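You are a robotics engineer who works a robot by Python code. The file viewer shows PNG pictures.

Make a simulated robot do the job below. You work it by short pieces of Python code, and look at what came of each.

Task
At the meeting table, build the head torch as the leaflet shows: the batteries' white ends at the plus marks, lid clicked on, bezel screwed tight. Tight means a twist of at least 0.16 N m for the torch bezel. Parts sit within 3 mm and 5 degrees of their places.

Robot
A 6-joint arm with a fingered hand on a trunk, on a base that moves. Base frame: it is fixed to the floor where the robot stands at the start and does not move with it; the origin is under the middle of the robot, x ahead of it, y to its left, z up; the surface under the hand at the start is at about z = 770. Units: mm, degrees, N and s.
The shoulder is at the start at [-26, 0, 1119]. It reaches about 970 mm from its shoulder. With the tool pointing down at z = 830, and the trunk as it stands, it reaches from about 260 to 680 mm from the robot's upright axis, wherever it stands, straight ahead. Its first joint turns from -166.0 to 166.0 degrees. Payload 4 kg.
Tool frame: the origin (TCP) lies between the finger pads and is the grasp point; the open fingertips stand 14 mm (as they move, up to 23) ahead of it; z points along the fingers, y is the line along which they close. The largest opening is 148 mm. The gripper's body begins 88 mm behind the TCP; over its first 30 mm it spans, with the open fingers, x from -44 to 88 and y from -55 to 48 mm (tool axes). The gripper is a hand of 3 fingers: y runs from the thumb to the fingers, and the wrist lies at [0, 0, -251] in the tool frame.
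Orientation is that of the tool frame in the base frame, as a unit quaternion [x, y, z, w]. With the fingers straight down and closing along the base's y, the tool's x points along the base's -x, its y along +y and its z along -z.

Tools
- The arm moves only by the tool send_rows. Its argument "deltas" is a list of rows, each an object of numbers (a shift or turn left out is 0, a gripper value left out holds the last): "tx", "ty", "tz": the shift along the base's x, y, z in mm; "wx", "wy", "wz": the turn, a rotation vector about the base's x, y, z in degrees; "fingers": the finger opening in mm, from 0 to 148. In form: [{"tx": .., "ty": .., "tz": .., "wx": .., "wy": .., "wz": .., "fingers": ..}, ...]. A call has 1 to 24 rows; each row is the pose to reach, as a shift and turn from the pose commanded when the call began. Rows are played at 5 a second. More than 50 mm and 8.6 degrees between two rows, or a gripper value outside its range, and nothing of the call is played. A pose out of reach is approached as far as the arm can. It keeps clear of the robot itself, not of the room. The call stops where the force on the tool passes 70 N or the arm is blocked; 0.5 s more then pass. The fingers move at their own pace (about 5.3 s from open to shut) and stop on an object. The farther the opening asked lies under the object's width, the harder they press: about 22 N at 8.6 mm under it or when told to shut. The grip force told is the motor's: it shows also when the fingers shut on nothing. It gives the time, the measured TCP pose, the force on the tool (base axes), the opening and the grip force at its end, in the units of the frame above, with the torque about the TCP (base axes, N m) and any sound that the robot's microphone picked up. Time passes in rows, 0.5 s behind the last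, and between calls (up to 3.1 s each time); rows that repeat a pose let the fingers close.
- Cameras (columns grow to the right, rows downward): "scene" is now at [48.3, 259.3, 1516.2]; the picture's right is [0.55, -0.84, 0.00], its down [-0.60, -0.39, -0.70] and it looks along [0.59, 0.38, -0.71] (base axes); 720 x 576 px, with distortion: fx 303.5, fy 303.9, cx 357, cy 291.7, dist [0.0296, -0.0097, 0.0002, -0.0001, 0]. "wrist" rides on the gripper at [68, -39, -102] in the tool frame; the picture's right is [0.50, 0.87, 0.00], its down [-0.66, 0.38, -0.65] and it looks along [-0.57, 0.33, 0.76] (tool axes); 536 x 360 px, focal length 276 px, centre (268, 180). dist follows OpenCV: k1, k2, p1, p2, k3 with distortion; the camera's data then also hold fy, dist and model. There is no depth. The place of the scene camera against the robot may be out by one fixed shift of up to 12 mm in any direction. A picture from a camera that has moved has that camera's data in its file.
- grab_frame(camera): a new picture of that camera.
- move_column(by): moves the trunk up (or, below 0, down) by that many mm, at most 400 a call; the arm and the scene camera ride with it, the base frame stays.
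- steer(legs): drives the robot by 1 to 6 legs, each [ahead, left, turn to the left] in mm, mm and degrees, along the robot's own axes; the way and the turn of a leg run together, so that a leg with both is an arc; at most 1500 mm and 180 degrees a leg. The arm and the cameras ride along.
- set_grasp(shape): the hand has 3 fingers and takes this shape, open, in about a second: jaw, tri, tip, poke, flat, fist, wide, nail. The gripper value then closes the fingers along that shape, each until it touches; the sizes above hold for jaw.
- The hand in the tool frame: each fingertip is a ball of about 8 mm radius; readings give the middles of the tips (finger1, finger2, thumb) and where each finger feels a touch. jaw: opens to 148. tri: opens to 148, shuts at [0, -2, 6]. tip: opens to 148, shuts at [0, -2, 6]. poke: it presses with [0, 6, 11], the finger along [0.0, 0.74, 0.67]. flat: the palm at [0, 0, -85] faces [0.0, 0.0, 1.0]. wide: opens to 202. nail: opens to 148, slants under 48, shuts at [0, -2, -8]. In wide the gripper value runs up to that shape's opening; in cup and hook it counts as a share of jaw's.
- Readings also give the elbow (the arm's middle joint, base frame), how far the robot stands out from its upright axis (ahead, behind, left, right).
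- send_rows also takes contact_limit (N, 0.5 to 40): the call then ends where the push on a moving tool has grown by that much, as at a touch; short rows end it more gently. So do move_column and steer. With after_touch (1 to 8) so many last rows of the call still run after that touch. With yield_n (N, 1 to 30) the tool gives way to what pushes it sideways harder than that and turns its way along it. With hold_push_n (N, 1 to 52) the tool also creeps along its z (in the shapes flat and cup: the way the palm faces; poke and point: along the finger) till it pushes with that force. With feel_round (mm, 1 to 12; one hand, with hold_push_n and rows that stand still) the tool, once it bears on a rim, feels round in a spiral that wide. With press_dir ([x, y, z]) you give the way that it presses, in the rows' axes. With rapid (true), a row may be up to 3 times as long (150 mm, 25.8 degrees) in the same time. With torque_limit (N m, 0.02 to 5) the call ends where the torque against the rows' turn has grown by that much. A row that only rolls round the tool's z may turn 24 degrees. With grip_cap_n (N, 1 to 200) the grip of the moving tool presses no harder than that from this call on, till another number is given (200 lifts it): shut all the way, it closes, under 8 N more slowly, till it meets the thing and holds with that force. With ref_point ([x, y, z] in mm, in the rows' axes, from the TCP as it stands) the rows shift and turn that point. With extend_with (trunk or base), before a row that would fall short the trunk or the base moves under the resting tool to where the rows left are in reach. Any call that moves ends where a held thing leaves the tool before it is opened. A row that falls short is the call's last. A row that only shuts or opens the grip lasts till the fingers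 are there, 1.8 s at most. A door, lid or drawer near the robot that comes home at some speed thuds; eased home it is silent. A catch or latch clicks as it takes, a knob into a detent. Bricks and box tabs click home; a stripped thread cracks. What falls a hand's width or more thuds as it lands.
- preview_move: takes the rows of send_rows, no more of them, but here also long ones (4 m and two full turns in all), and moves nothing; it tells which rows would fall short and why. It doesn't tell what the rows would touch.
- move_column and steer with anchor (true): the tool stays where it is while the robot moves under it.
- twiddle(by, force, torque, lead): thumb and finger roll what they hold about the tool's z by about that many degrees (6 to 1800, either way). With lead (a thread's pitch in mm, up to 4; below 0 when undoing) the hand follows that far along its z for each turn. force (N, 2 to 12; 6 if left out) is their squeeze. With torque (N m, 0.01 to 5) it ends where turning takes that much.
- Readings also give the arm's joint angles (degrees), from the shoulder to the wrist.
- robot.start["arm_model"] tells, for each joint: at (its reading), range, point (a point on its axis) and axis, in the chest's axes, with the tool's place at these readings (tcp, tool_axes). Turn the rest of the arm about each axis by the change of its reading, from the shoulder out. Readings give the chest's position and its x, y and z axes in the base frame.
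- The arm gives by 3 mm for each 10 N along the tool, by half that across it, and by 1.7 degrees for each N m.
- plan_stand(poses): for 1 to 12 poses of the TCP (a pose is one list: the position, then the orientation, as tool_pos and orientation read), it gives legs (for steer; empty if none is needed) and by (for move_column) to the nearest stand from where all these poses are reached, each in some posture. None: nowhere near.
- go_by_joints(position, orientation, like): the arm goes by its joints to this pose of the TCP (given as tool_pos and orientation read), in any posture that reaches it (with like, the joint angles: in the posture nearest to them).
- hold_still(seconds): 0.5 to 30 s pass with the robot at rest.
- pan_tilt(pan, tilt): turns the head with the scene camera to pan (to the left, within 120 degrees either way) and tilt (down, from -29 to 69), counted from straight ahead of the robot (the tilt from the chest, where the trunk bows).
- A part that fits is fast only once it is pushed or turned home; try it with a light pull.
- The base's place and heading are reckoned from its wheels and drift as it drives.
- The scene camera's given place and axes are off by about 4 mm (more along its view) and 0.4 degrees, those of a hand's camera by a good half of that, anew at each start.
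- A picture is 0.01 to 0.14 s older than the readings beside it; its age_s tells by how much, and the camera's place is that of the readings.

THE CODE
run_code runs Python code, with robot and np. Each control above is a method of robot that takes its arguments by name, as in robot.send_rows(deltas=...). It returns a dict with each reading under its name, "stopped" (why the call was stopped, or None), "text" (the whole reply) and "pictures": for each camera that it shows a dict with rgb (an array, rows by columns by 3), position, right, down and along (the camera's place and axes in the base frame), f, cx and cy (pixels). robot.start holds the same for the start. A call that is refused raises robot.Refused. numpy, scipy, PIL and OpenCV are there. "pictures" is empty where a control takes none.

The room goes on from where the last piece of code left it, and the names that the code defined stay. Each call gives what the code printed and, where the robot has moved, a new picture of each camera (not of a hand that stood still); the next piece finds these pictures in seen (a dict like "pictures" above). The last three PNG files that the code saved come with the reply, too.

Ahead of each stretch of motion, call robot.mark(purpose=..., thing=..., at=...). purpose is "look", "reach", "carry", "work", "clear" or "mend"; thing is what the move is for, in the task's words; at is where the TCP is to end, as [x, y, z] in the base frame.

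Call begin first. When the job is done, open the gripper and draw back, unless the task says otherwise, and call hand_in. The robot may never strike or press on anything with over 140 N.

Request:
begin()

```text
The code runs in /workdir/runs/start0.
t: 0.0
tool_pos: [318.4, 135.6, 1067.3]
orientation: [0.0, 1.0, 0.001, 0.0]
ft_force: [0.4, 0.2, 0.3]
ft_torque: [-0.02, -0.03, 0.01]
grip_width: 148.2
grip_force: 0.2
shape: jaw
fingertips: [[71.7, 40.5, 5.8], [-71.2, 40.2, 5.9], [-0.6, -82.4, 5.8]]
joint angles: [-23.5, -2.8, 0.0, 121.3, -3.9, 54.2, -64.4]
elbow: [44.4, 7.4, 1486.1]
trunk travel left (down, up): [-269.0, 48.0]
robot x, y, heading: [-0.1, -1.3, 0.3]
stands out: [400.0, 282.0, 389.0, 260.0]
chest position: [-55.7, 0.6, 1122.8]
chest axes: [[0.9904, 0.0, -0.1385], [0.0, 1.0, 0.0], [0.1385, 0.0, 0.9904]]
head pan, tilt: [33.1, 45.4]
at 0 s; pictures: scene, wrist
```

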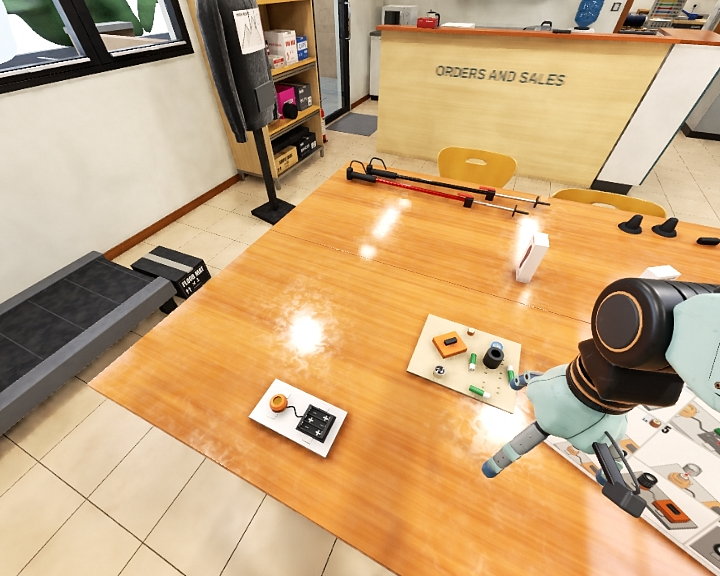

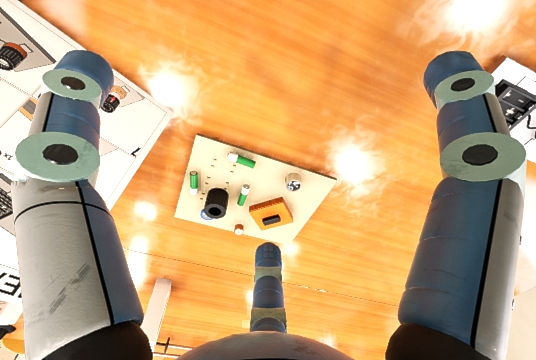

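```python
from PIL import Image
import cv2, os
print(robot.start.keys())
print(robot.start['text'])
print(robot.start['arm_model'])
P=robot.start['pictures']
for k in P:
    print(k,{a:b for a,b in P[k].items() if a!='rgb'})
def crop(p,box,s,name):
    im=Image.fromarray(p['rgb']).crop(box)
    im=im.resize((int(im.width*s),int(im.height*s)),Image.LANCZOS); im.save(name)
crop(P['scene'],(230,360,370,470),7,'a.png')
crop(P['scene'],(395,300,535,420),7,'b.png')
crop(P['wrist'],(160,120,350,260),5,'c.png')
print([m for m in dir(robot) if not m.startswith('_')])
```

```text
dict_keys(['stopped', 'text', 't', 'tool_pos', 'orientation', 'ft_force', 'ft_torque', 'grip_width', 'grip_force', 'shape', 'fingertips', 'joint angles', 'elbow', 'trunk travel left (down, up)', 'robot x, y, heading', 'stands out', 'chest position', 'chest axes', 'head pan, tilt', 'pictures', 'arm_model'])
t: 0.0
tool_pos: [318.4, 135.6, 1067.3]
orientation: [0.0, 1.0, 0.001, 0.0]
ft_force: [0.4, 0.2, 0.3]
ft_torque: [-0.02, -0.03, 0.01]
grip_width: 148.2
grip_force: 0.2
shape: jaw
fingertips: [[71.7, 40.5, 5.8], [-71.2, 40.2, 5.9], [-0.6, -82.4, 5.8]]
joint angles: [-23.5, -2.8, 0.0, 121.3, -3.9, 54.2, -64.4]
elbow: [44.4, 7.4, 1486.1]
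trunk travel left (down, up): [-269.0, 48.0]
robot x, y, heading: [-0.1, -1.3, 0.3]
stands out: [400.0, 282.0, 389.0, 260.0]
chest position: [-55.7, 0.6, 1122.8]
chest axes: [[0.9904, 0.0, -0.1385], [0.0, 1.0, 0.0], [0.1385, 0.0, 0.9904]]
head pan, tilt: [33.1, 45.4]
{'at': [-23.52, -2.82, 0.0, 121.34, -3.91, 54.23, -64.39], 'range': [[-164.0, 164.0], [-84.0, 118.0], [0.0, 0.0], [2.0, 147.0], [-164.0, 164.0], [-115.0, 115.0], [-172.0, 172.0]], 'point': [[30.0, 0.0, -167.5], [30.0, 0.0, 0.0], [24.9, -2.2, 112.2], [48.0, 7.8, 375.8], [153.7, 53.8, 356.4], [343.0, 136.2, 244.2], [352.7, 136.2, 174.9]], 'axis': [[0.0, 0.0, -1.0], [-0.399, 0.9169, 0.0], [0.0, 0.0, 0.0], [-0.399, 0.9169, 0.0], [0.8057, 0.3506, -0.4775], [-0.428, 0.9018, -0.06], [0.1387, 0.0, -0.9903]], 'slides': [False, False, False, False, False, False, False], 'tcp': [377.8, 136.2, -4.1], 'tool_axes': [[-0.9903, 0.0001, -0.1387], [0.0001, 1.0, 0.0], [0.1387, 0.0, -0.9903]]}
scene {'position': array([  48.3,  259.3, 1516.2]), 'right': array([ 0.5464, -0.8375,  0.    ]), 'down': array([-0.5962, -0.389 , -0.7022]), 'along': array([ 0.5881,  0.3837, -0.7119]), 'f': 303.5, 'cx': 357.0, 'cy': 291.7, 'fy': 303.9, 'dist': array([ 0.0296, -0.0097,  0.0002, -0.0001,  0.    ]), 'model': 'radial', 'age_s': 0.049}
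wrist {'position': array([ 249.6,   97.1, 1167.2]), 'right': array([-4.993e-01,  8.664e-01,  2.000e-04]), 'down': array([0.656 , 0.3779, 0.6534]), 'along': array([ 0.566 ,  0.3264, -0.7571]), 'f': 276.2, 'cx': 268.0, 'cy': 180.0, 'age_s': 0.05}
['Refused', 'start']
at 0 s; pictures: a.png, b.png, c.png
```

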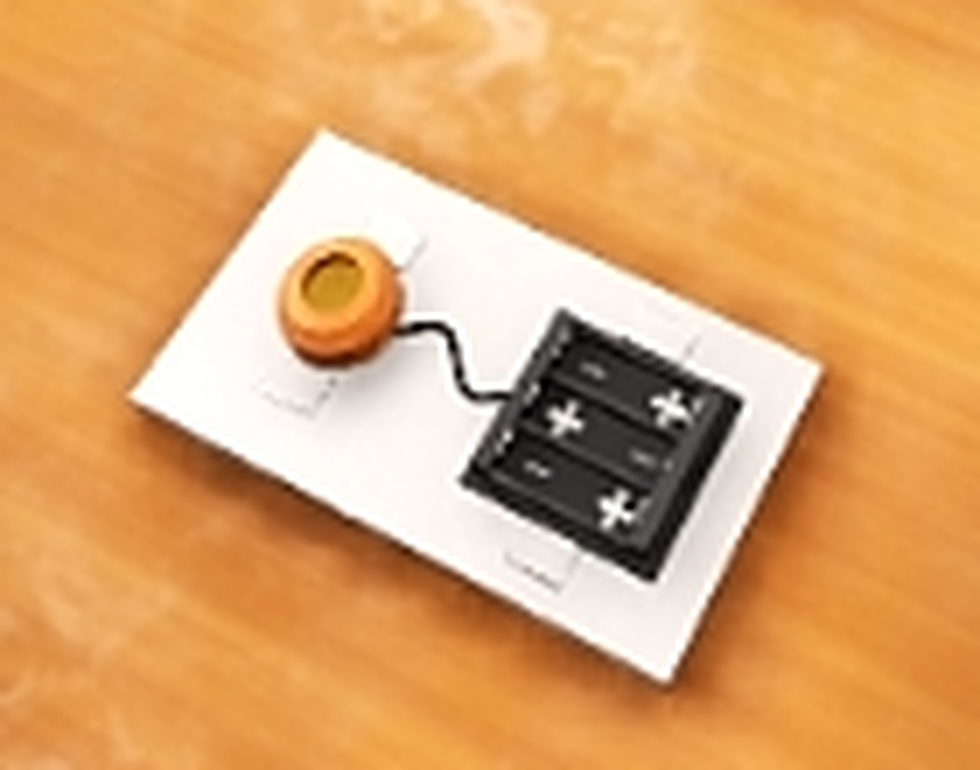

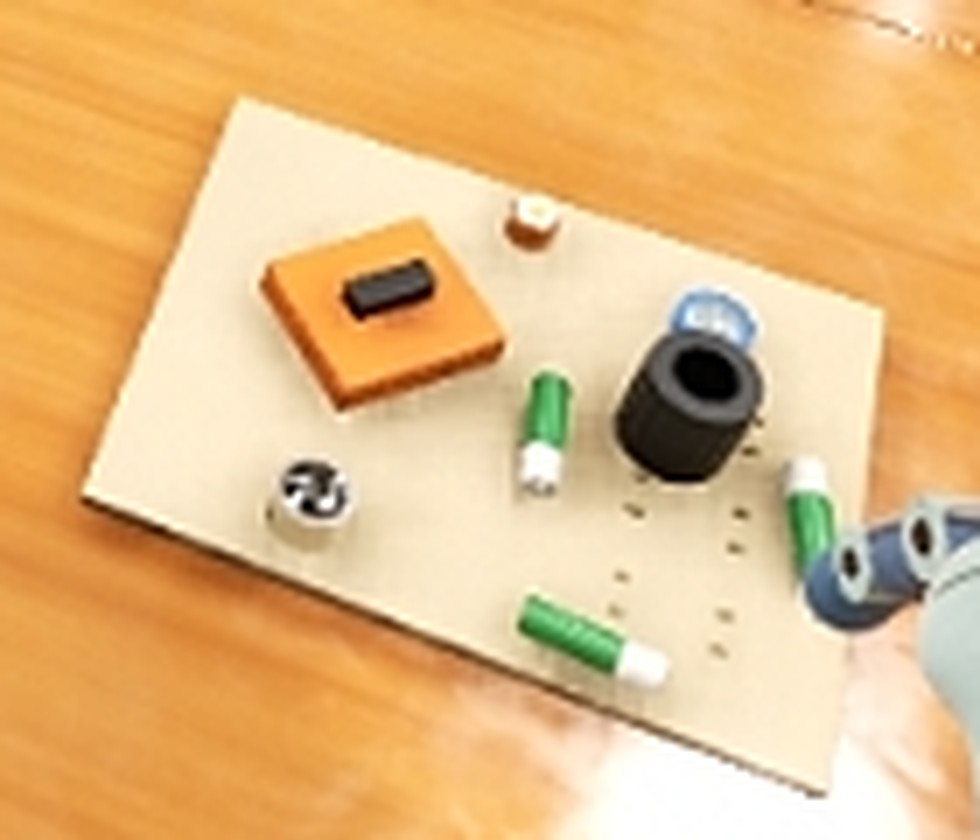

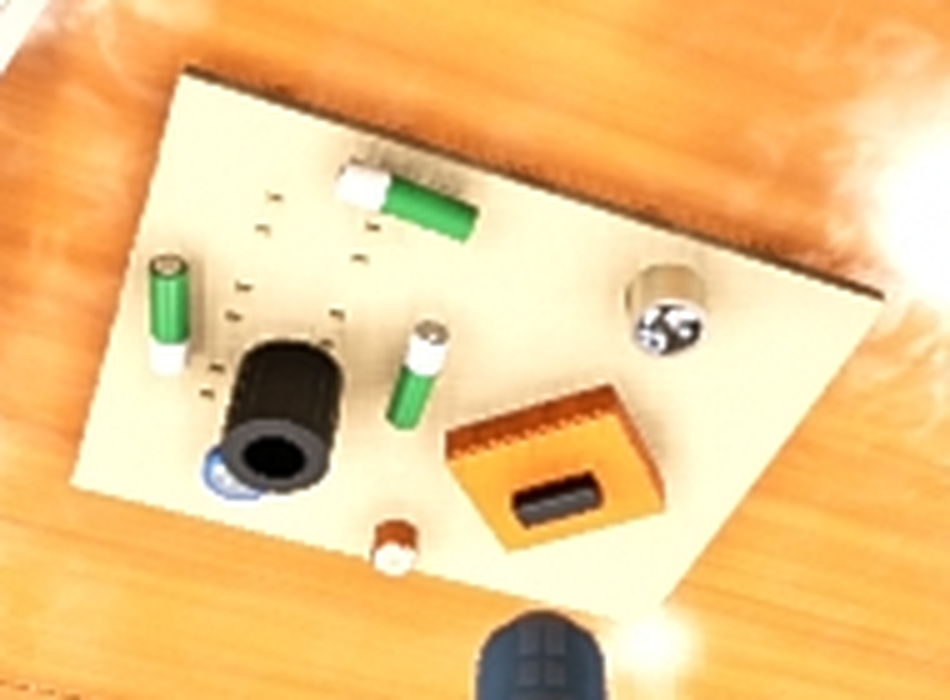

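```python
from scipy.spatial.transform import Rotation as Rot
from PIL import ImageDraw
def proj(p,X):
    X=np.asarray(X,float); d=X-p['position']
    x=d@p['right']; y=d@p['down']; z=d@p['along']
    x=x/z; y=y/z
    if 'dist' in p:
        k1,k2,p1,p2,k3=p['dist']; r2=x*x+y*y
        g=1+k1*r2+k2*r2**2+k3*r2**3
        x,y=x*g+2*p1*x*y+p2*(r2+2*x*x), y*g+p1*(r2+2*y*y)+2*p2*x*y
    u=p['f']*x+p['cx']; v=p.get('fy',p['f'])*y+p['cy']
    u=np.where(z>0,u,-1e4)
    return np.stack([u,v],-1)
def ray(p,u,v):
    x=(u-p['cx'])/p['f']; y=(v-p['cy'])/p.get('fy',p['f'])
    if 'dist' in p:
        k1,k2,p1,p2,k3=p['dist']; x0,y0=x,y
        for i in range(20):
            r2=x*x+y*y; g=1+k1*r2+k2*r2**2+k3*r2**3
            x,y=(x0-(2*p1*x*y+p2*(r2+2*x*x)))/g,(y0-(p1*(r2+2*y*y)+2*p2*x*y))/g
    d=p['right']*x+p['down']*y+p['along']
    return d/np.linalg.norm(d)
def hit(p,u,v,z):
    d=ray(p,u,v); return p['position']+d*(z-p['position'][2])/d[2]
def tri(obs):
    A=np.zeros((3,3)); b=np.zeros(3)
    for p,u,v in obs:
        d=ray(p,u,v); M=np.eye(3)-np.outer(d,d); A+=M; b+=M@p['position']
    X=np.linalg.solve(A,b)
    return X,[round(float(np.linalg.norm(np.cross(X-p['position'],ray(p,u,v)))),1) for p,u,v in obs]
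def top(p,x0,x1,y0,y1,z,s,name=None,grid=20):
    # up = +x, left = +y
    xs=x1-(np.arange(int((x1-x0)*s))+.5)/s; ys=y1-(np.arange(int((y1-y0)*s))+.5)/s
    X,Y=np.meshgrid(xs,ys,indexing='ij')
    uv=proj(p,np.stack([X,Y,np.full_like(X,z)],-1)).astype(np.float32)
    im=cv2.remap(p['rgb'],uv[...,0]-PO,uv[...,1]-PO,cv2.INTER_CUBIC)
    im=Image.fromarray(im)
    if grid:
        d=ImageDraw.Draw(im,'RGBA')
        for x in range(int(np.ceil(x0/grid)*grid),int(x1)+1,grid):
            d.line([(0,(x1-x)*s),(im.width,(x1-x)*s)],fill=(0,0,255,60)); d.text((0,(x1-x)*s),str(x),fill=(0,0,255,255))
        for y in range(int(np.ceil(y0/grid)*grid),int(y1)+1,grid):
            d.line([((y1-y)*s,0),((y1-y)*s,im.height)],fill=(0,0,255,60)); d.text(((y1-y)*s,0),str(y),fill=(0,0,255,255))
    if name: im.save(name)
    return im
PO=0.5
S0=P['scene']; W0=P['wrist']
def cs(x,y): return (395+x/7,300+y/7)
def cw(x,y): return (160+x/5,120+y/5)
for n,a,b in [('c1',(825,793),(187,72)),('c2',(84,494),(882,299)),('c3',(884,311),(73,483)),('led',(537,211),(394,556)),('bez',(706,372),(276,456)),('refl',(316,489),(668,330)),('lid1',(270,264),(664,510)),('lid2',(420,216),(511,550))]:
    print(n,tri([(S0,*cs(*a)),(W0,*cw(*b))]))
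top(S0,100,750,-250,700,770,1.2,'a.png',50)
top(W0,100,750,-250,700,770,1.2,'b.png',50)
```

```text
c1 (array([509.66036115, 115.56074491, 786.89498515]), [2.3, 2.3])
c2 (array([482.66548292, 380.37535066, 771.24927488]), [1.8, 1.8])
c3 (array([737.77918112, 143.87708679, 773.64771132]), [4.5, 4.5])
led (array([697.63866782, 278.7156099 , 787.34078419]), [4.2, 4.2])
bez (array([629.38182894, 199.79979172, 819.20816863]), [3.9, 3.9])
refl (array([517.75995643, 304.21679348, 796.94406941]), [1.7, 1.7])
lid1 (array([607.37018083, 360.79011007, 792.2167187 ]), [2.8, 2.8])
lid2 (array([663.92695962, 318.50145647, 791.81201627]), [4.2, 4.2])
at 0 s; pictures: a.png, b.png
```

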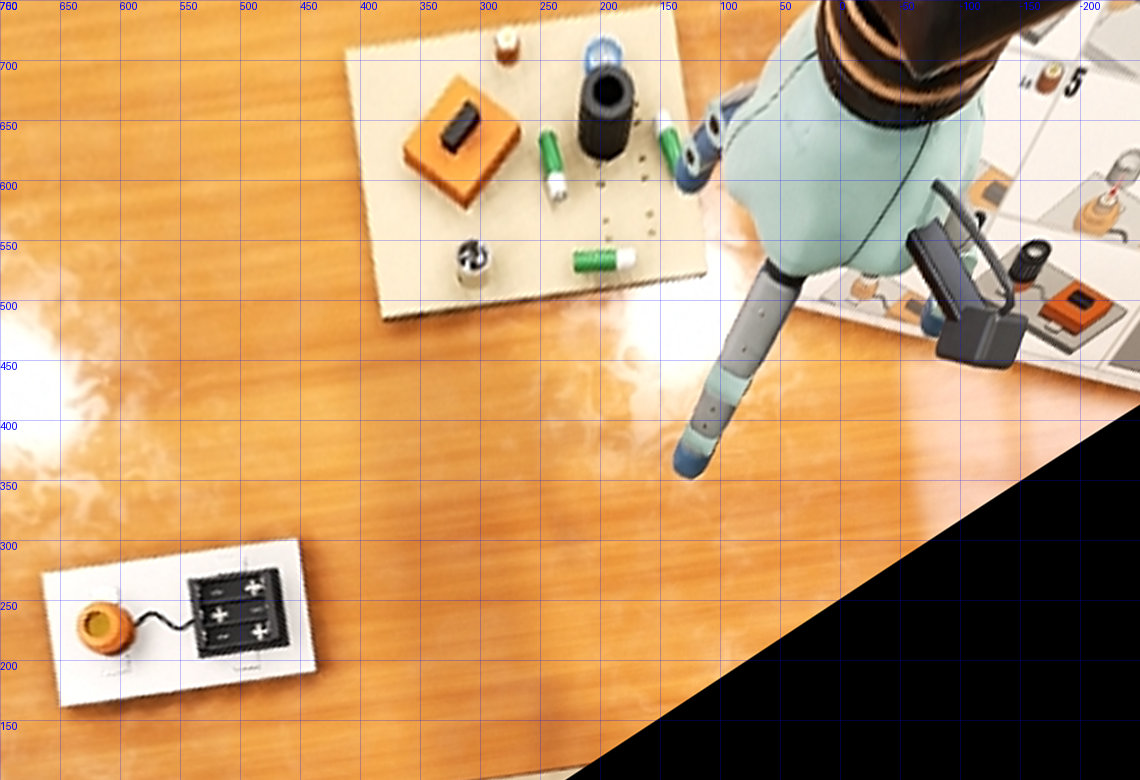

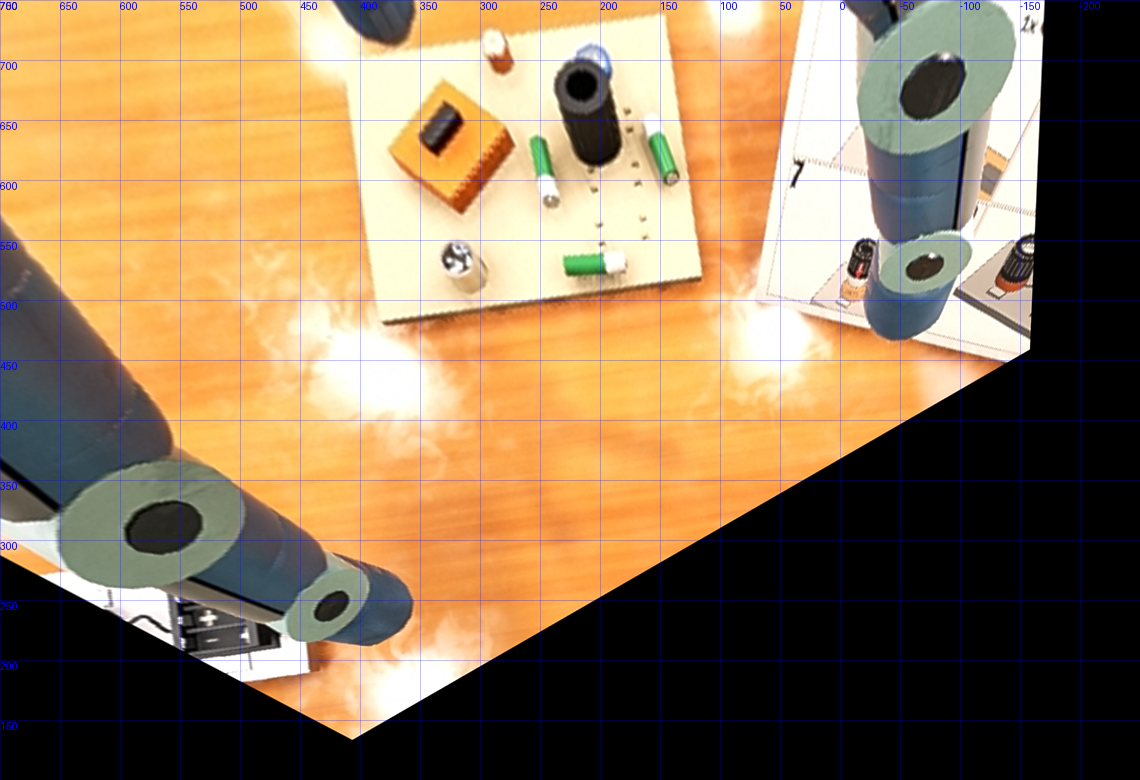

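```python
robot.mark(purpose="look",thing="leaflet",at=[318.4,135.6,1067.3])
r=robot.pan_tilt(pan=-5,tilt=48)
print(r['text'])
g=robot.grab_frame(camera='scene'); S1=g['pictures']['scene']
print({a:b for a,b in S1.items() if a!='rgb'})
top(S1,330,1030,-520,120,770,1.6,'a.png',0)
```

```text
t: 1.4
tool_pos: [318.4, 135.6, 1067.3]
orientation: [0.0, 1.0, 0.001, 0.0]
ft_force: [-0.8, 0.2, -1.0]
ft_torque: [0.03, 0.01, -0.02]
grip_width: 148.2
grip_force: 0.1
shape: jaw
fingertips: [[71.7, 40.5, 5.8], [-71.2, 40.2, 5.9], [-0.6, -82.4, 5.8]]
joint angles: [-23.5, -2.8, 0.0, 121.3, -3.9, 54.2, -64.4]
elbow: [44.4, 7.4, 1486.1]
trunk travel left (down, up): [-269.0, 48.0]
robot x, y, heading: [-0.1, -1.3, 0.3]
stands out: [400.0, 282.0, 341.0, 260.0]
chest position: [-55.7, 0.6, 1122.8]
chest axes: [[0.9904, 0.0, -0.1386], [0.0, 1.0, 0.0], [0.1386, 0.0, 0.9904]]
head pan, tilt: [-4.8, 48.1]
{'position': array([  60. ,  202.6, 1512. ]), 'right': array([-0.0845, -0.9964,  0.    ]), 'down': array([-0.7414,  0.0628, -0.6681]), 'along': array([ 0.6657, -0.0564, -0.7441]), 'f': 303.5, 'cx': 357.0, 'cy': 291.7, 'fy': 303.9, 'dist': array([ 0.0296, -0.0097,  0.0002, -0.0001,  0.    ]), 'model': 'radial', 'age_s': 0.054}
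at 1 s; pictures: scene, wrist, a.png
```

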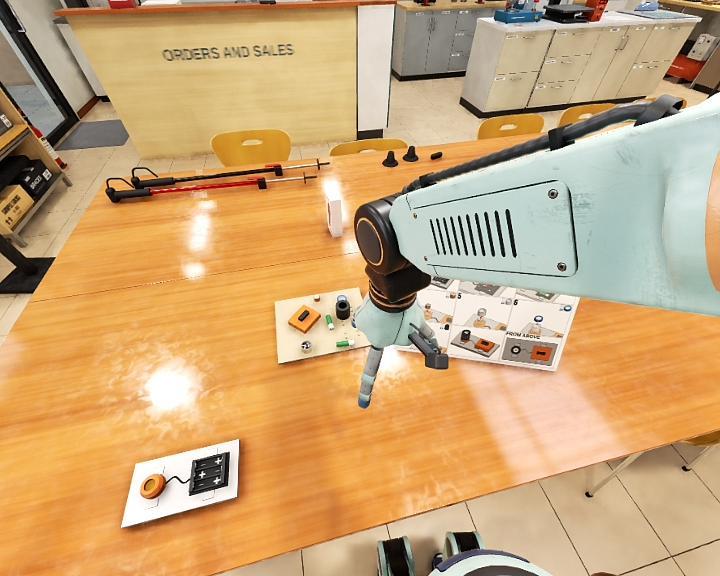

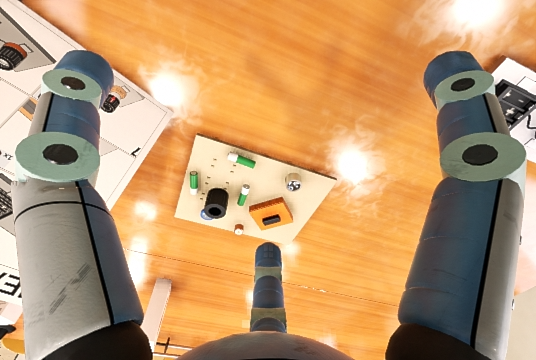

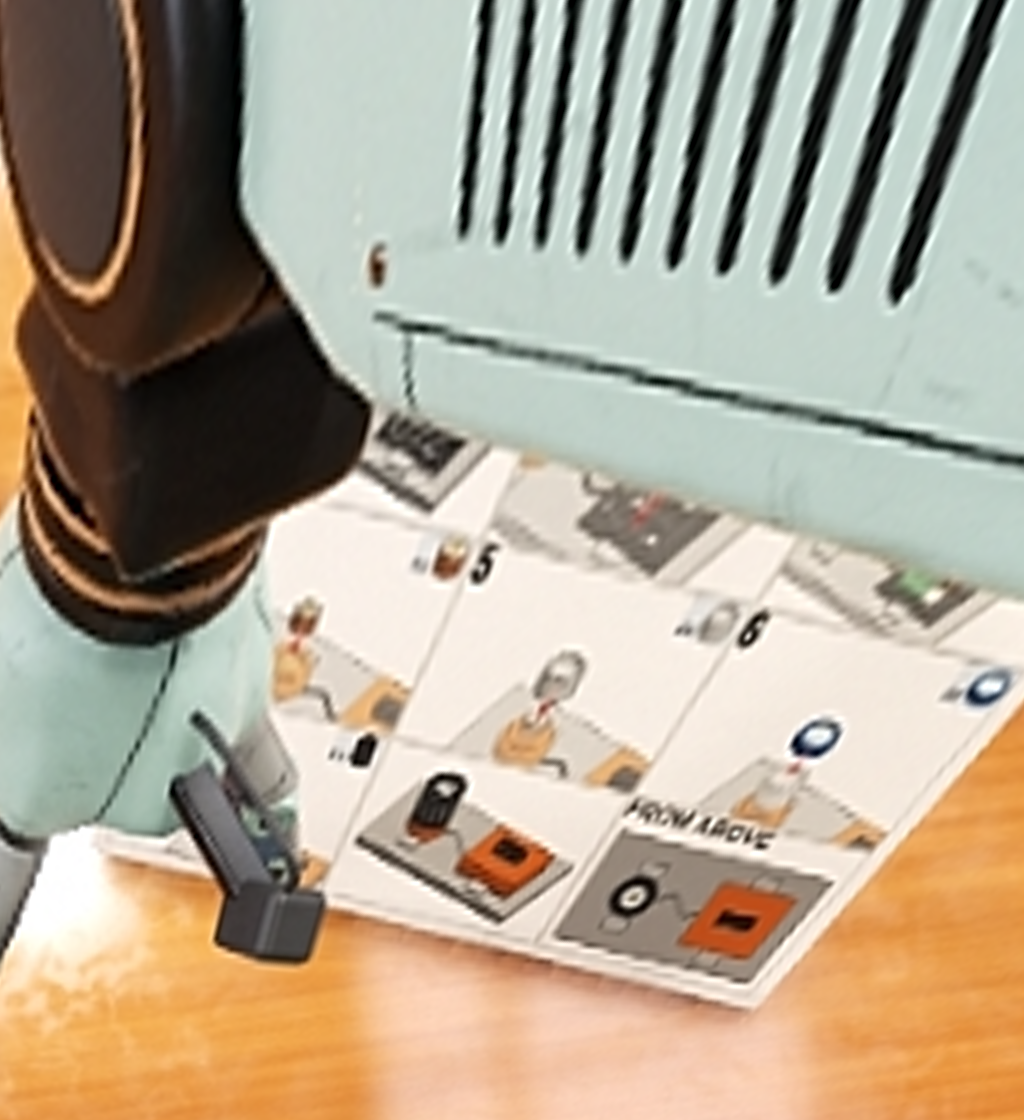

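```python
R0=Rot.from_quat([0,1,0,0])
def ori(yaw): return Rot.from_euler('z',yaw,degrees=True)*R0
def pose(p,yaw): return [float(a) for a in p]+[float(a) for a in ori(yaw).as_quat()]
pts={'b1':(530,200,785),'b2':(610,243,785),'b3':(625,147,785),'lid':(620,315,800),'led':(697,279,785),'refl':(518,304,790),'lens':(695,200,780),'bez':(630,200,810),'box':(238,495,800),'head':(223,605,810),'headup':(223,605,900)}
print(robot.plan_stand(poses=[pose(p,0) for p in pts.values()])['text'])
cur=np.array(r['tool_pos'])
for k,p in pts.items():
    d=np.array(p)-cur
    try: print(k,robot.preview_move(deltas=[dict(tx=d[0],ty=d[1],tz=d[2])])['text'])
    except Exception as e: print(k,e)
top(S1,-100,800,-400,800,770,1,'a.png',50)
```

```text
legs: [[75.0, 225.0, 0.0], [0.0, 0.0, 15.0]]
by: -200.0
b1 every row is in reach
fingertips at the last pose, as now bent (base frame): [[458.0, 242.0, 778.0], [600.0, 242.0, 778.0], [529.0, 119.0, 778.0]]
b2 every row is in reach
fingertips at the last pose, as now bent (base frame): [[538.0, 285.0, 778.0], [680.0, 285.0, 778.0], [609.0, 162.0, 778.0]]
b3 every row is in reach
fingertips at the last pose, as now bent (base frame): [[553.0, 189.0, 778.0], [695.0, 189.0, 778.0], [624.0, 66.0, 778.0]]
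lid every row is in reach
fingertips at the last pose, as now bent (base frame): [[548.0, 357.0, 793.0], [690.0, 357.0, 793.0], [619.0, 234.0, 793.0]]
led would fall short: row 1 (row 1: the arm is stretched; short by 64.0 mm and 0.0 degrees; no clear posture reaches the last pose from here; it does with the base 200.0 mm ahead and 0.0 to the left; it does with the tool turned by [21.0, -21.0, 0.0] degrees about the base axes; with extend_with the robot looks for a place from which the rows are in reach)
fingertips at the last pose, as now bent (base frame): [[625.0, 321.0, 778.0], [767.0, 321.0, 778.0], [696.0, 198.0, 778.0]]
refl every row is in reach
fingertips at the last pose, as now bent (base frame): [[446.0, 346.0, 783.0], [588.0, 346.0, 783.0], [517.0, 223.0, 783.0]]
lens would fall short: row 1 (row 1: the arm is stretched; short by 34.0 mm and 0.0 degrees; no clear posture reaches the last pose from here; it does with the base 100.0 mm ahead and 0.0 to the left; it does with the tool turned by [21.0, -21.0, 0.0] degrees about the base axes; with extend_with the robot looks for a place from which the rows are in reach)
fingertips at the last pose, as now bent (base frame): [[623.0, 242.0, 773.0], [765.0, 242.0, 773.0], [694.0, 119.0, 773.0]]
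bez every row is in reach
fingertips at the last pose, as now bent (base frame): [[558.0, 242.0, 803.0], [700.0, 242.0, 803.0], [629.0, 119.0, 803.0]]
box every row is in reach
fingertips at the last pose, as now bent (base frame): [[166.0, 537.0, 793.0], [308.0, 537.0, 793.0], [237.0, 414.0, 793.0]]
head every row is in reach
fingertips at the last pose, as now bent (base frame): [[151.0, 647.0, 803.0], [293.0, 647.0, 803.0], [222.0, 524.0, 803.0]]
headup every row is in reach
fingertips at the last pose, as now bent (base frame): [[151.0, 647.0, 893.0], [293.0, 647.0, 893.0], [222.0, 524.0, 893.0]]
at 1 s; pictures: scene, wrist, a.png
```

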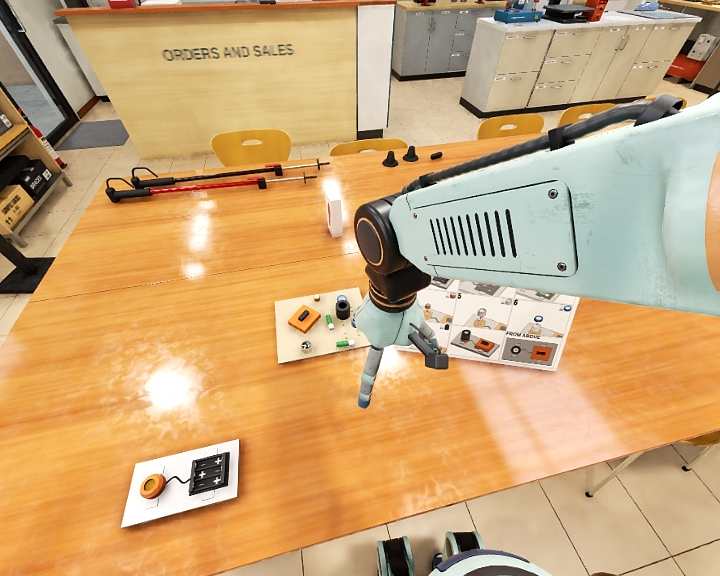

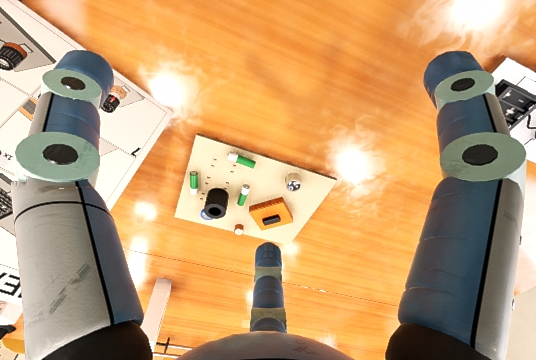

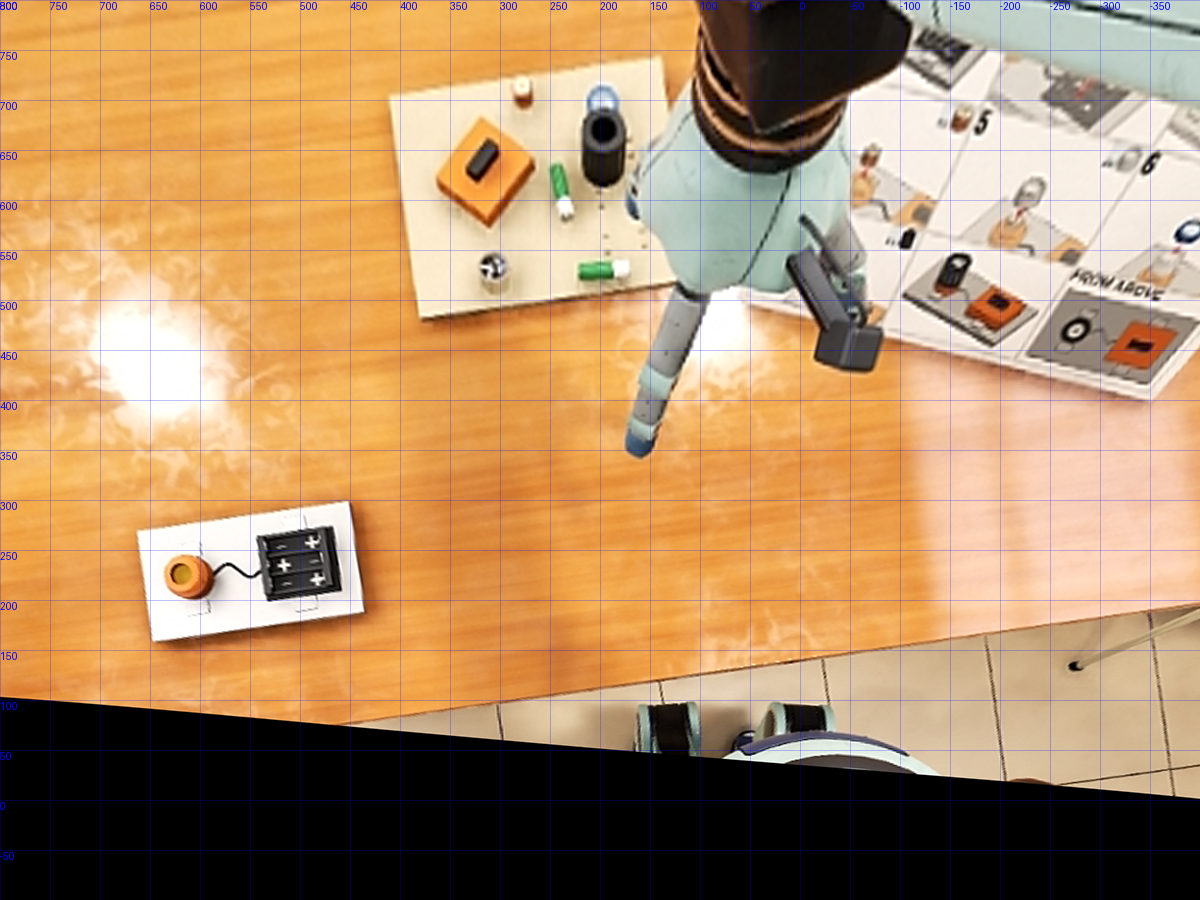

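```python
def Rz(a): return Rot.from_euler('z',a,degrees=True)
def test(bx,by,h,yaws=(-86,)):
    print('stand',bx,by,h)
    for k,p in list(pts.items())+[('boxup',(238,495,900)),('ledup',(697,279,880))]:
        q=Rz(-h).apply(np.array(p)-[bx,by,0]); out=[]
        for y in yaws:
            d=q-cur
            rows=[dict(tx=d[0]*s,ty=d[1]*s,tz=d[2]*s,wz=(y-h)*s) for s in (.5,1)]
            t=robot.preview_move(deltas=rows)['text'].split('\n')[0]
            out.append('ok' if 'every row' in t else t[:130])
        print('  ',k,np.round(q),round(np.hypot(*q[:2])),out)
test(54,169,8); test(54,169,25,(-86,94))
```

```text
stand 54 169 8
   b1 [476. -36. 785.] 477 ['ok']
   b2 [561.  -4. 785.] 561 ['ok']
   b3 [ 562. -101.  785.] 571 ['ok']
   lid [581.  66. 800.] 585 ['ok']
   led [652.  19. 785.] 652 ['ok']
   refl [478.  69. 790.] 483 ['ok']
   lens [639. -59. 780.] 642 ['ok']
   bez [575. -49. 810.] 577 ['ok']
   box [228. 297. 800.] 374 ['ok']
   head [228. 408. 810.] 468 ['ok']
   headup [228. 408. 900.] 468 ['ok']
   boxup [228. 297. 900.] 374 ['ok']
   ledup [652.  19. 880.] 652 ['ok']
stand 54 169 25
   b1 [ 445. -173.  785.] 477 ['ok', 'would fall short: row 2 (row 2: joint 6 at its end (1 is at the shoulder); short by 34.0 mm and 6.0 degrees; no clear posture reac']
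   b2 [ 535. -168.  785.] 561 ['ok', 'would fall short: row 2 (row 2: joint 6 at its end (1 is at the shoulder); short by 13.0 mm and 3.0 degrees; no clear posture reac']
   b3 [ 508. -261.  785.] 571 ['ok', 'would fall short: row 2 (row 2: joint 6 at its end (1 is at the shoulder); short by 77.0 mm and 11.0 degrees; another posture of t']
   lid [ 575. -107.  800.] 585 ['ok', 'ok']
   led [ 629. -172.  785.] 652 ['ok', 'ok']
   refl [478. -74. 790.] 483 ['ok', 'ok']
   lens [ 594. -243.  780.] 642 ['ok', 'would fall short: row 2 (row 2: joint 6 at its end (1 is at the shoulder); short by 46.0 mm and 7.0 degrees; no clear posture reac']
   bez [ 535. -215.  810.] 577 ['ok', 'would fall short: row 2 (row 2: joint 6 at its end (1 is at the shoulder); short by 38.0 mm and 6.0 degrees; no clear posture reac']
   box [305. 218. 800.] 374 ['ok', 'ok']
   head [337. 324. 810.] 468 ['ok', 'ok']
   headup [337. 324. 900.] 468 ['ok', 'ok']
   boxup [305. 218. 900.] 374 ['ok', 'ok']
   ledup [ 629. -172.  880.] 652 ['ok', 'would fall short: row 2 (row 2: joint 6 at its end (1 is at the shoulder); short by 8.0 mm and 2.0 degrees; no clear posture reach']
at 1 s; pictures: scene, wrist
```

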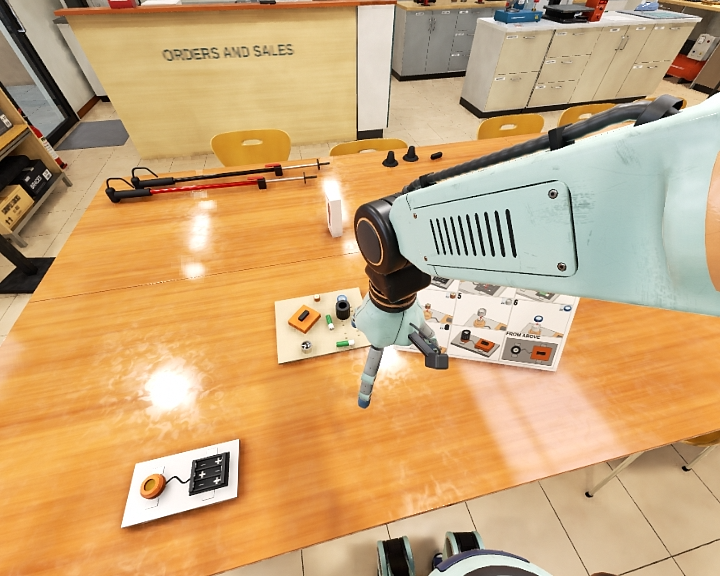

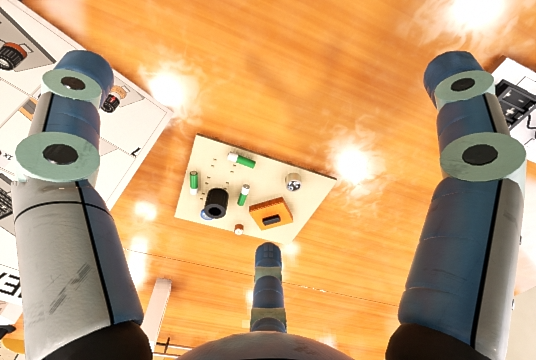

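```python
robot.mark(purpose="look",thing="meeting table edge",at=[318.4,135.6,1067.3])
r=robot.pan_tilt(pan=0,tilt=69)
S2=robot.grab_frame(camera='scene')['pictures']['scene']
print(S2['position'])
top(S2,-300,500,-400,800,770,1,'a.png',50)
```

```text
[  33.3  209.9 1484.9]
at 3 s; pictures: scene, wrist, a.png
```

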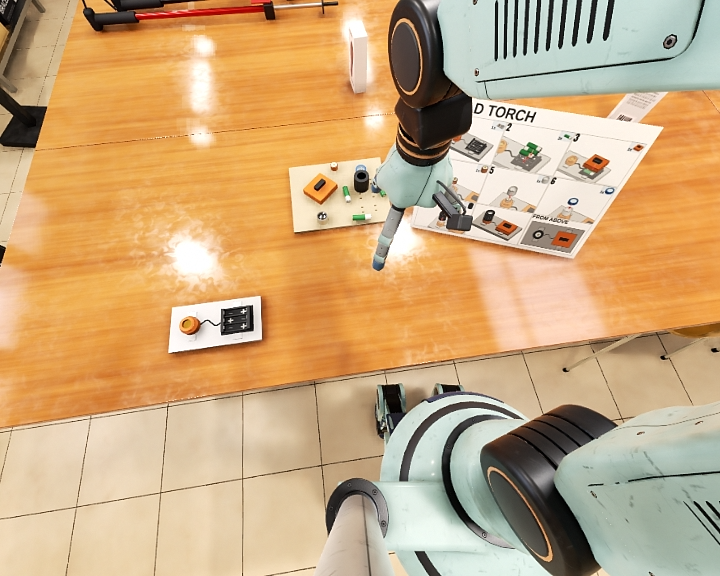

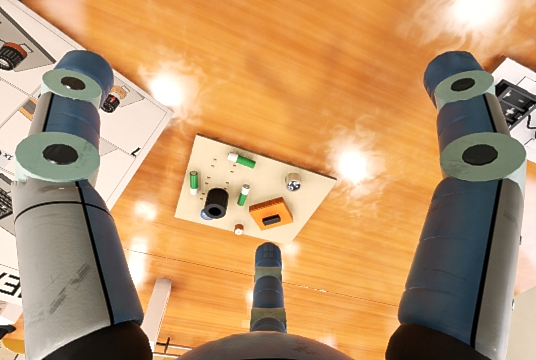

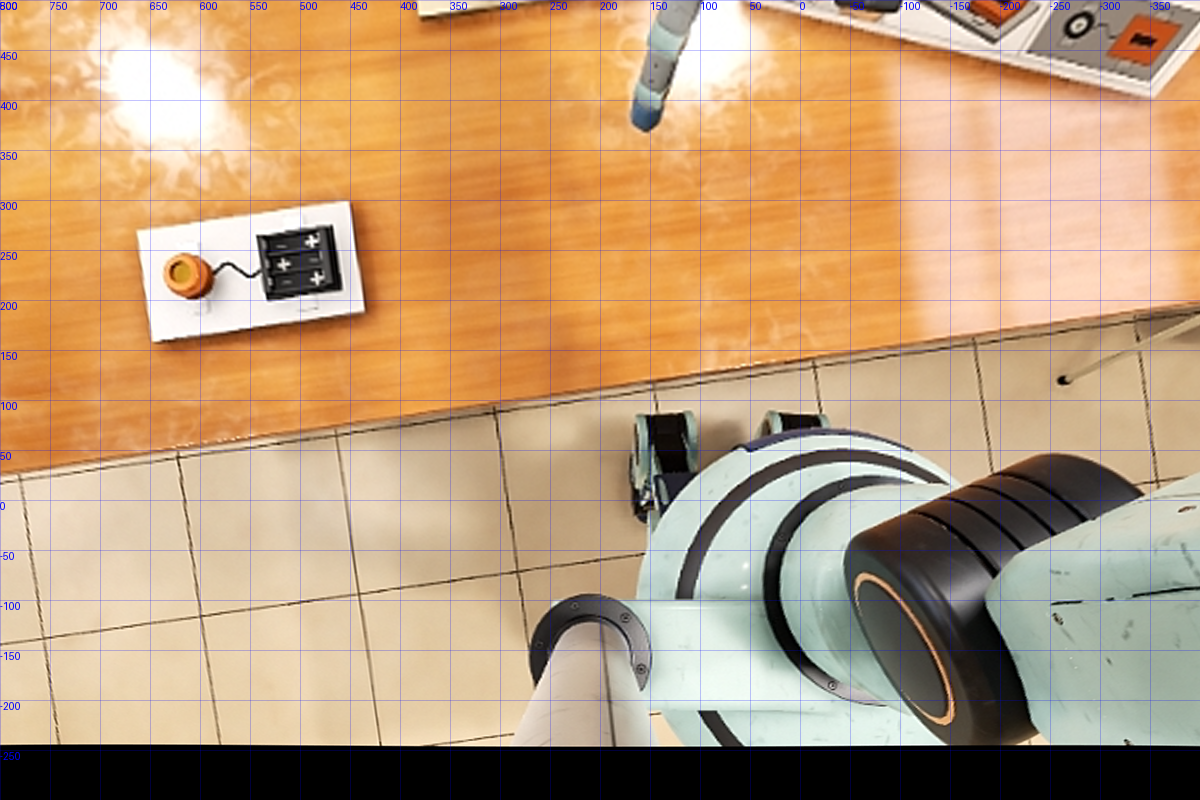

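```python
def grab(cam,n=1):
    ps=[robot.grab_frame(camera=cam)['pictures'][cam] for i in range(n)]
    p=dict(ps[-1]); p['rgb']=np.mean([q['rgb'].astype(float) for q in ps],0).round().astype(np.uint8); return p
S2=grab('scene',3)
crop(S2,(400,90,670,270),5,'a.png')
crop(S2,(340,340,620,576),4,'b.png')
print(robot.plan_stand(poses=[pose(pts['led'],-86)])['text'])
for x in (685,695,705,720):
    d=np.array([x,0,790])-cur
    print(x,robot.preview_move(deltas=[dict(tx=d[0],ty=d[1],tz=d[2])])['text'].split('\n')[0])
```

```text
legs: [[75.0, 225.0, 0.0]]
by: -200.0
685 every row is in reach
695 every row is in reach
705 would fall short: row 1 (row 1: the arm is stretched; short by 13.0 mm and 0.0 degrees; no clear posture reaches the last pose from here; it does with the base 100.0 mm ahead and 0.0 to the left; it does with the tool turned by [0.0, -15.0, 0.0] degrees about the base axes; with extend_with the robot looks for a place from which the rows are in reach)
720 would fall short: row 1 (row 1: the arm is stretched; short by 30.0 mm and 0.0 degrees; no clear posture reaches the last pose from here; it does with the base 100.0 mm ahead and 0.0 to the left; it does with the tool turned by [21.0, -21.0, 0.0] degrees about the base axes; with extend_with the robot looks for a place from which the rows are in reach)
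at 3 s; pictures: scene, wrist, a.png, b.png
```

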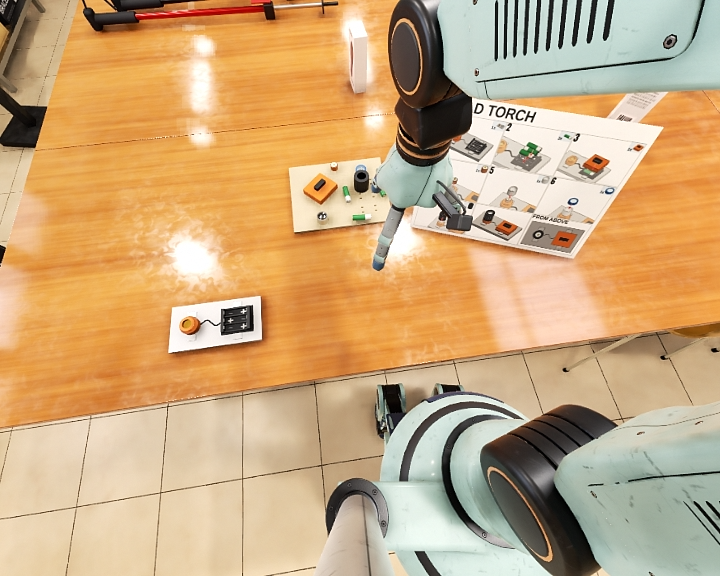

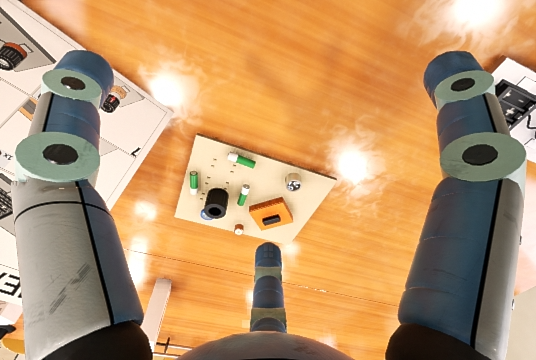

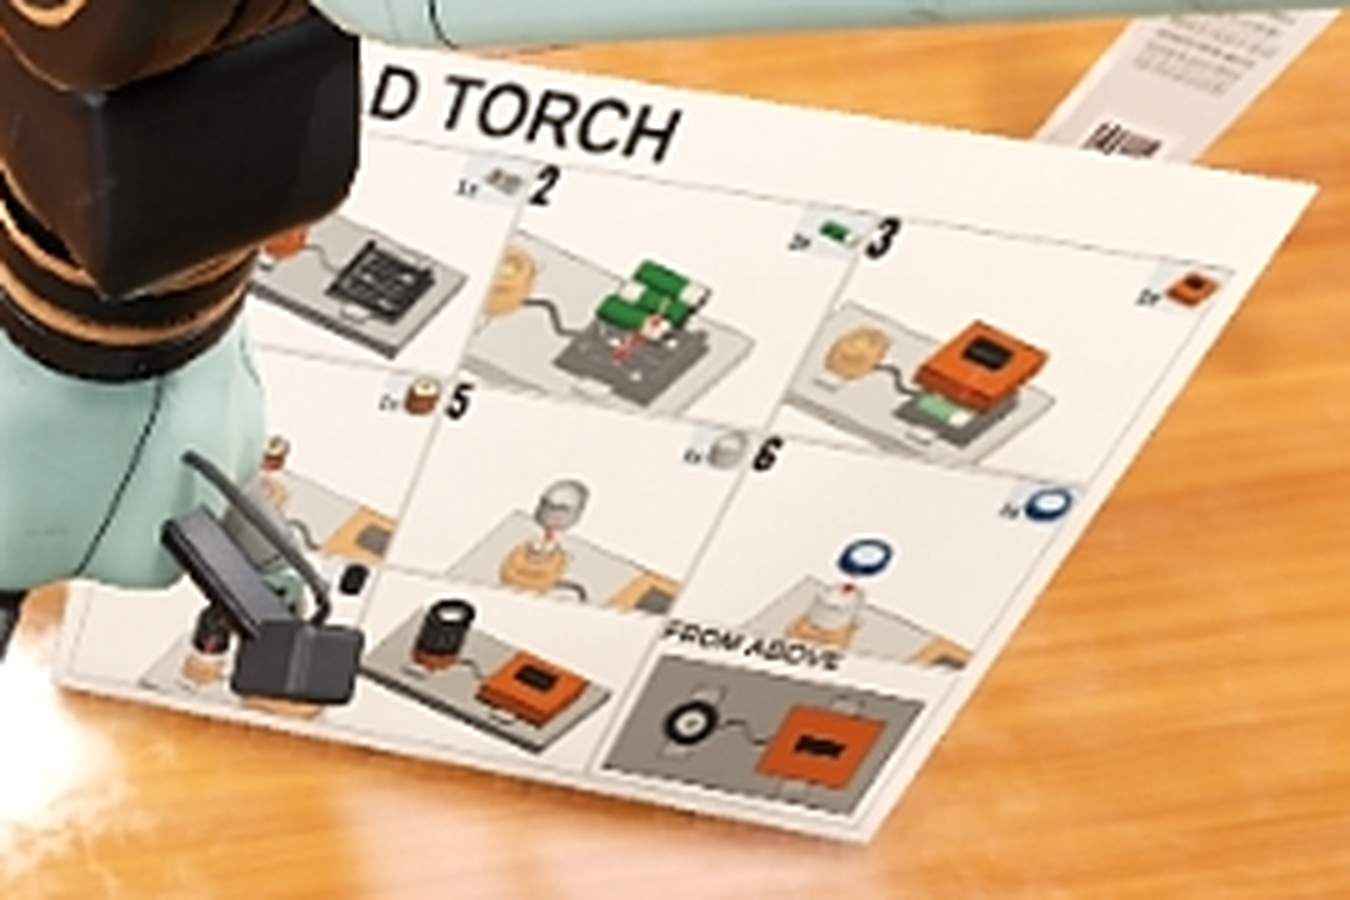

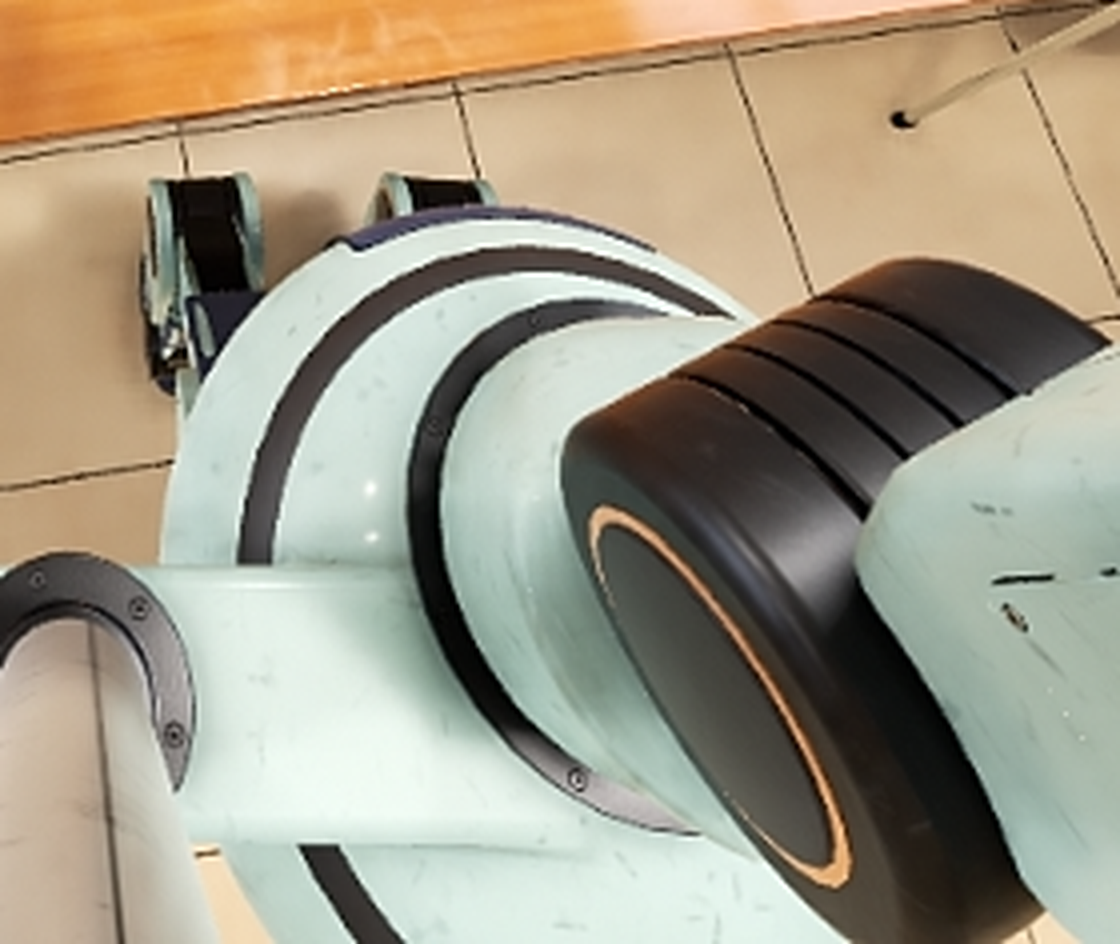

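```python
robot.mark(purpose="reach",thing="batteries (stand that reaches tray and torch)",at=[278,407,1067])
r=robot.steer(legs=[[55,165,19.7]])
print(r['text'])
r=robot.pan_tilt(pan=-15,tilt=62)
S3=grab('scene',3); W3=grab('wrist',3)
print(r['text'])
top(S3,-100,800,-100,800,770,1.2,'a.png',50)
top(W3,140,320,420,680,790,4,'b.png',20)
```

```text
t: 4.9
tool_pos: [279.8, 403.0, 1067.2]
orientation: [-0.169, 0.986, 0.0, -0.001]
ft_force: [0.9, 0.3, 0.0]
ft_torque: [0.03, -0.02, 0.04]
grip_width: 148.2
grip_force: 0.0
shape: jaw
fingertips: [[71.7, 40.5, 5.8], [-71.2, 40.2, 5.9], [-0.6, -82.4, 5.8]]
joint angles: [-23.5, -2.8, 0.0, 121.3, -3.9, 54.2, -64.4]
elbow: [60.3, 191.8, 1485.8]
trunk travel left (down, up): [-269.0, 48.0]
robot x, y, heading: [22.5, 167.9, 19.4]
stands out: [400.0, 282.0, 333.0, 260.0]
chest position: [-28.0, 151.6, 1123.6]
chest axes: [[0.934, 0.3294, -0.1385], [-0.3326, 0.9431, 0.0007], [0.1308, 0.0454, 0.9904]]
head pan, tilt: [0.0, 68.8]
t: 6.0
tool_pos: [278.6, 405.2, 1066.4]
orientation: [-0.169, 0.986, 0.0, -0.001]
ft_force: [0.4, 0.0, 0.4]
ft_torque: [-0.01, 0.0, 0.0]
grip_width: 148.2
grip_force: 0.2
shape: jaw
fingertips: [[71.7, 40.5, 5.8], [-71.2, 40.2, 5.9], [-0.6, -82.4, 5.8]]
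joint angles: [-23.5, -2.8, 0.0, 121.3, -3.9, 54.2, -64.4]
elbow: [62.4, 194.8, 1485.2]
trunk travel left (down, up): [-269.0, 48.0]
robot x, y, heading: [22.5, 168.3, 19.4]
stands out: [400.0, 282.0, 347.0, 260.0]
chest position: [-28.6, 151.8, 1123.0]
chest axes: [[0.9339, 0.3295, -0.1386], [-0.3327, 0.943, 0.0], [0.1307, 0.0461, 0.9904]]
head pan, tilt: [-14.9, 62.1]
at 6 s; pictures: scene, wrist, a.png, b.png
```

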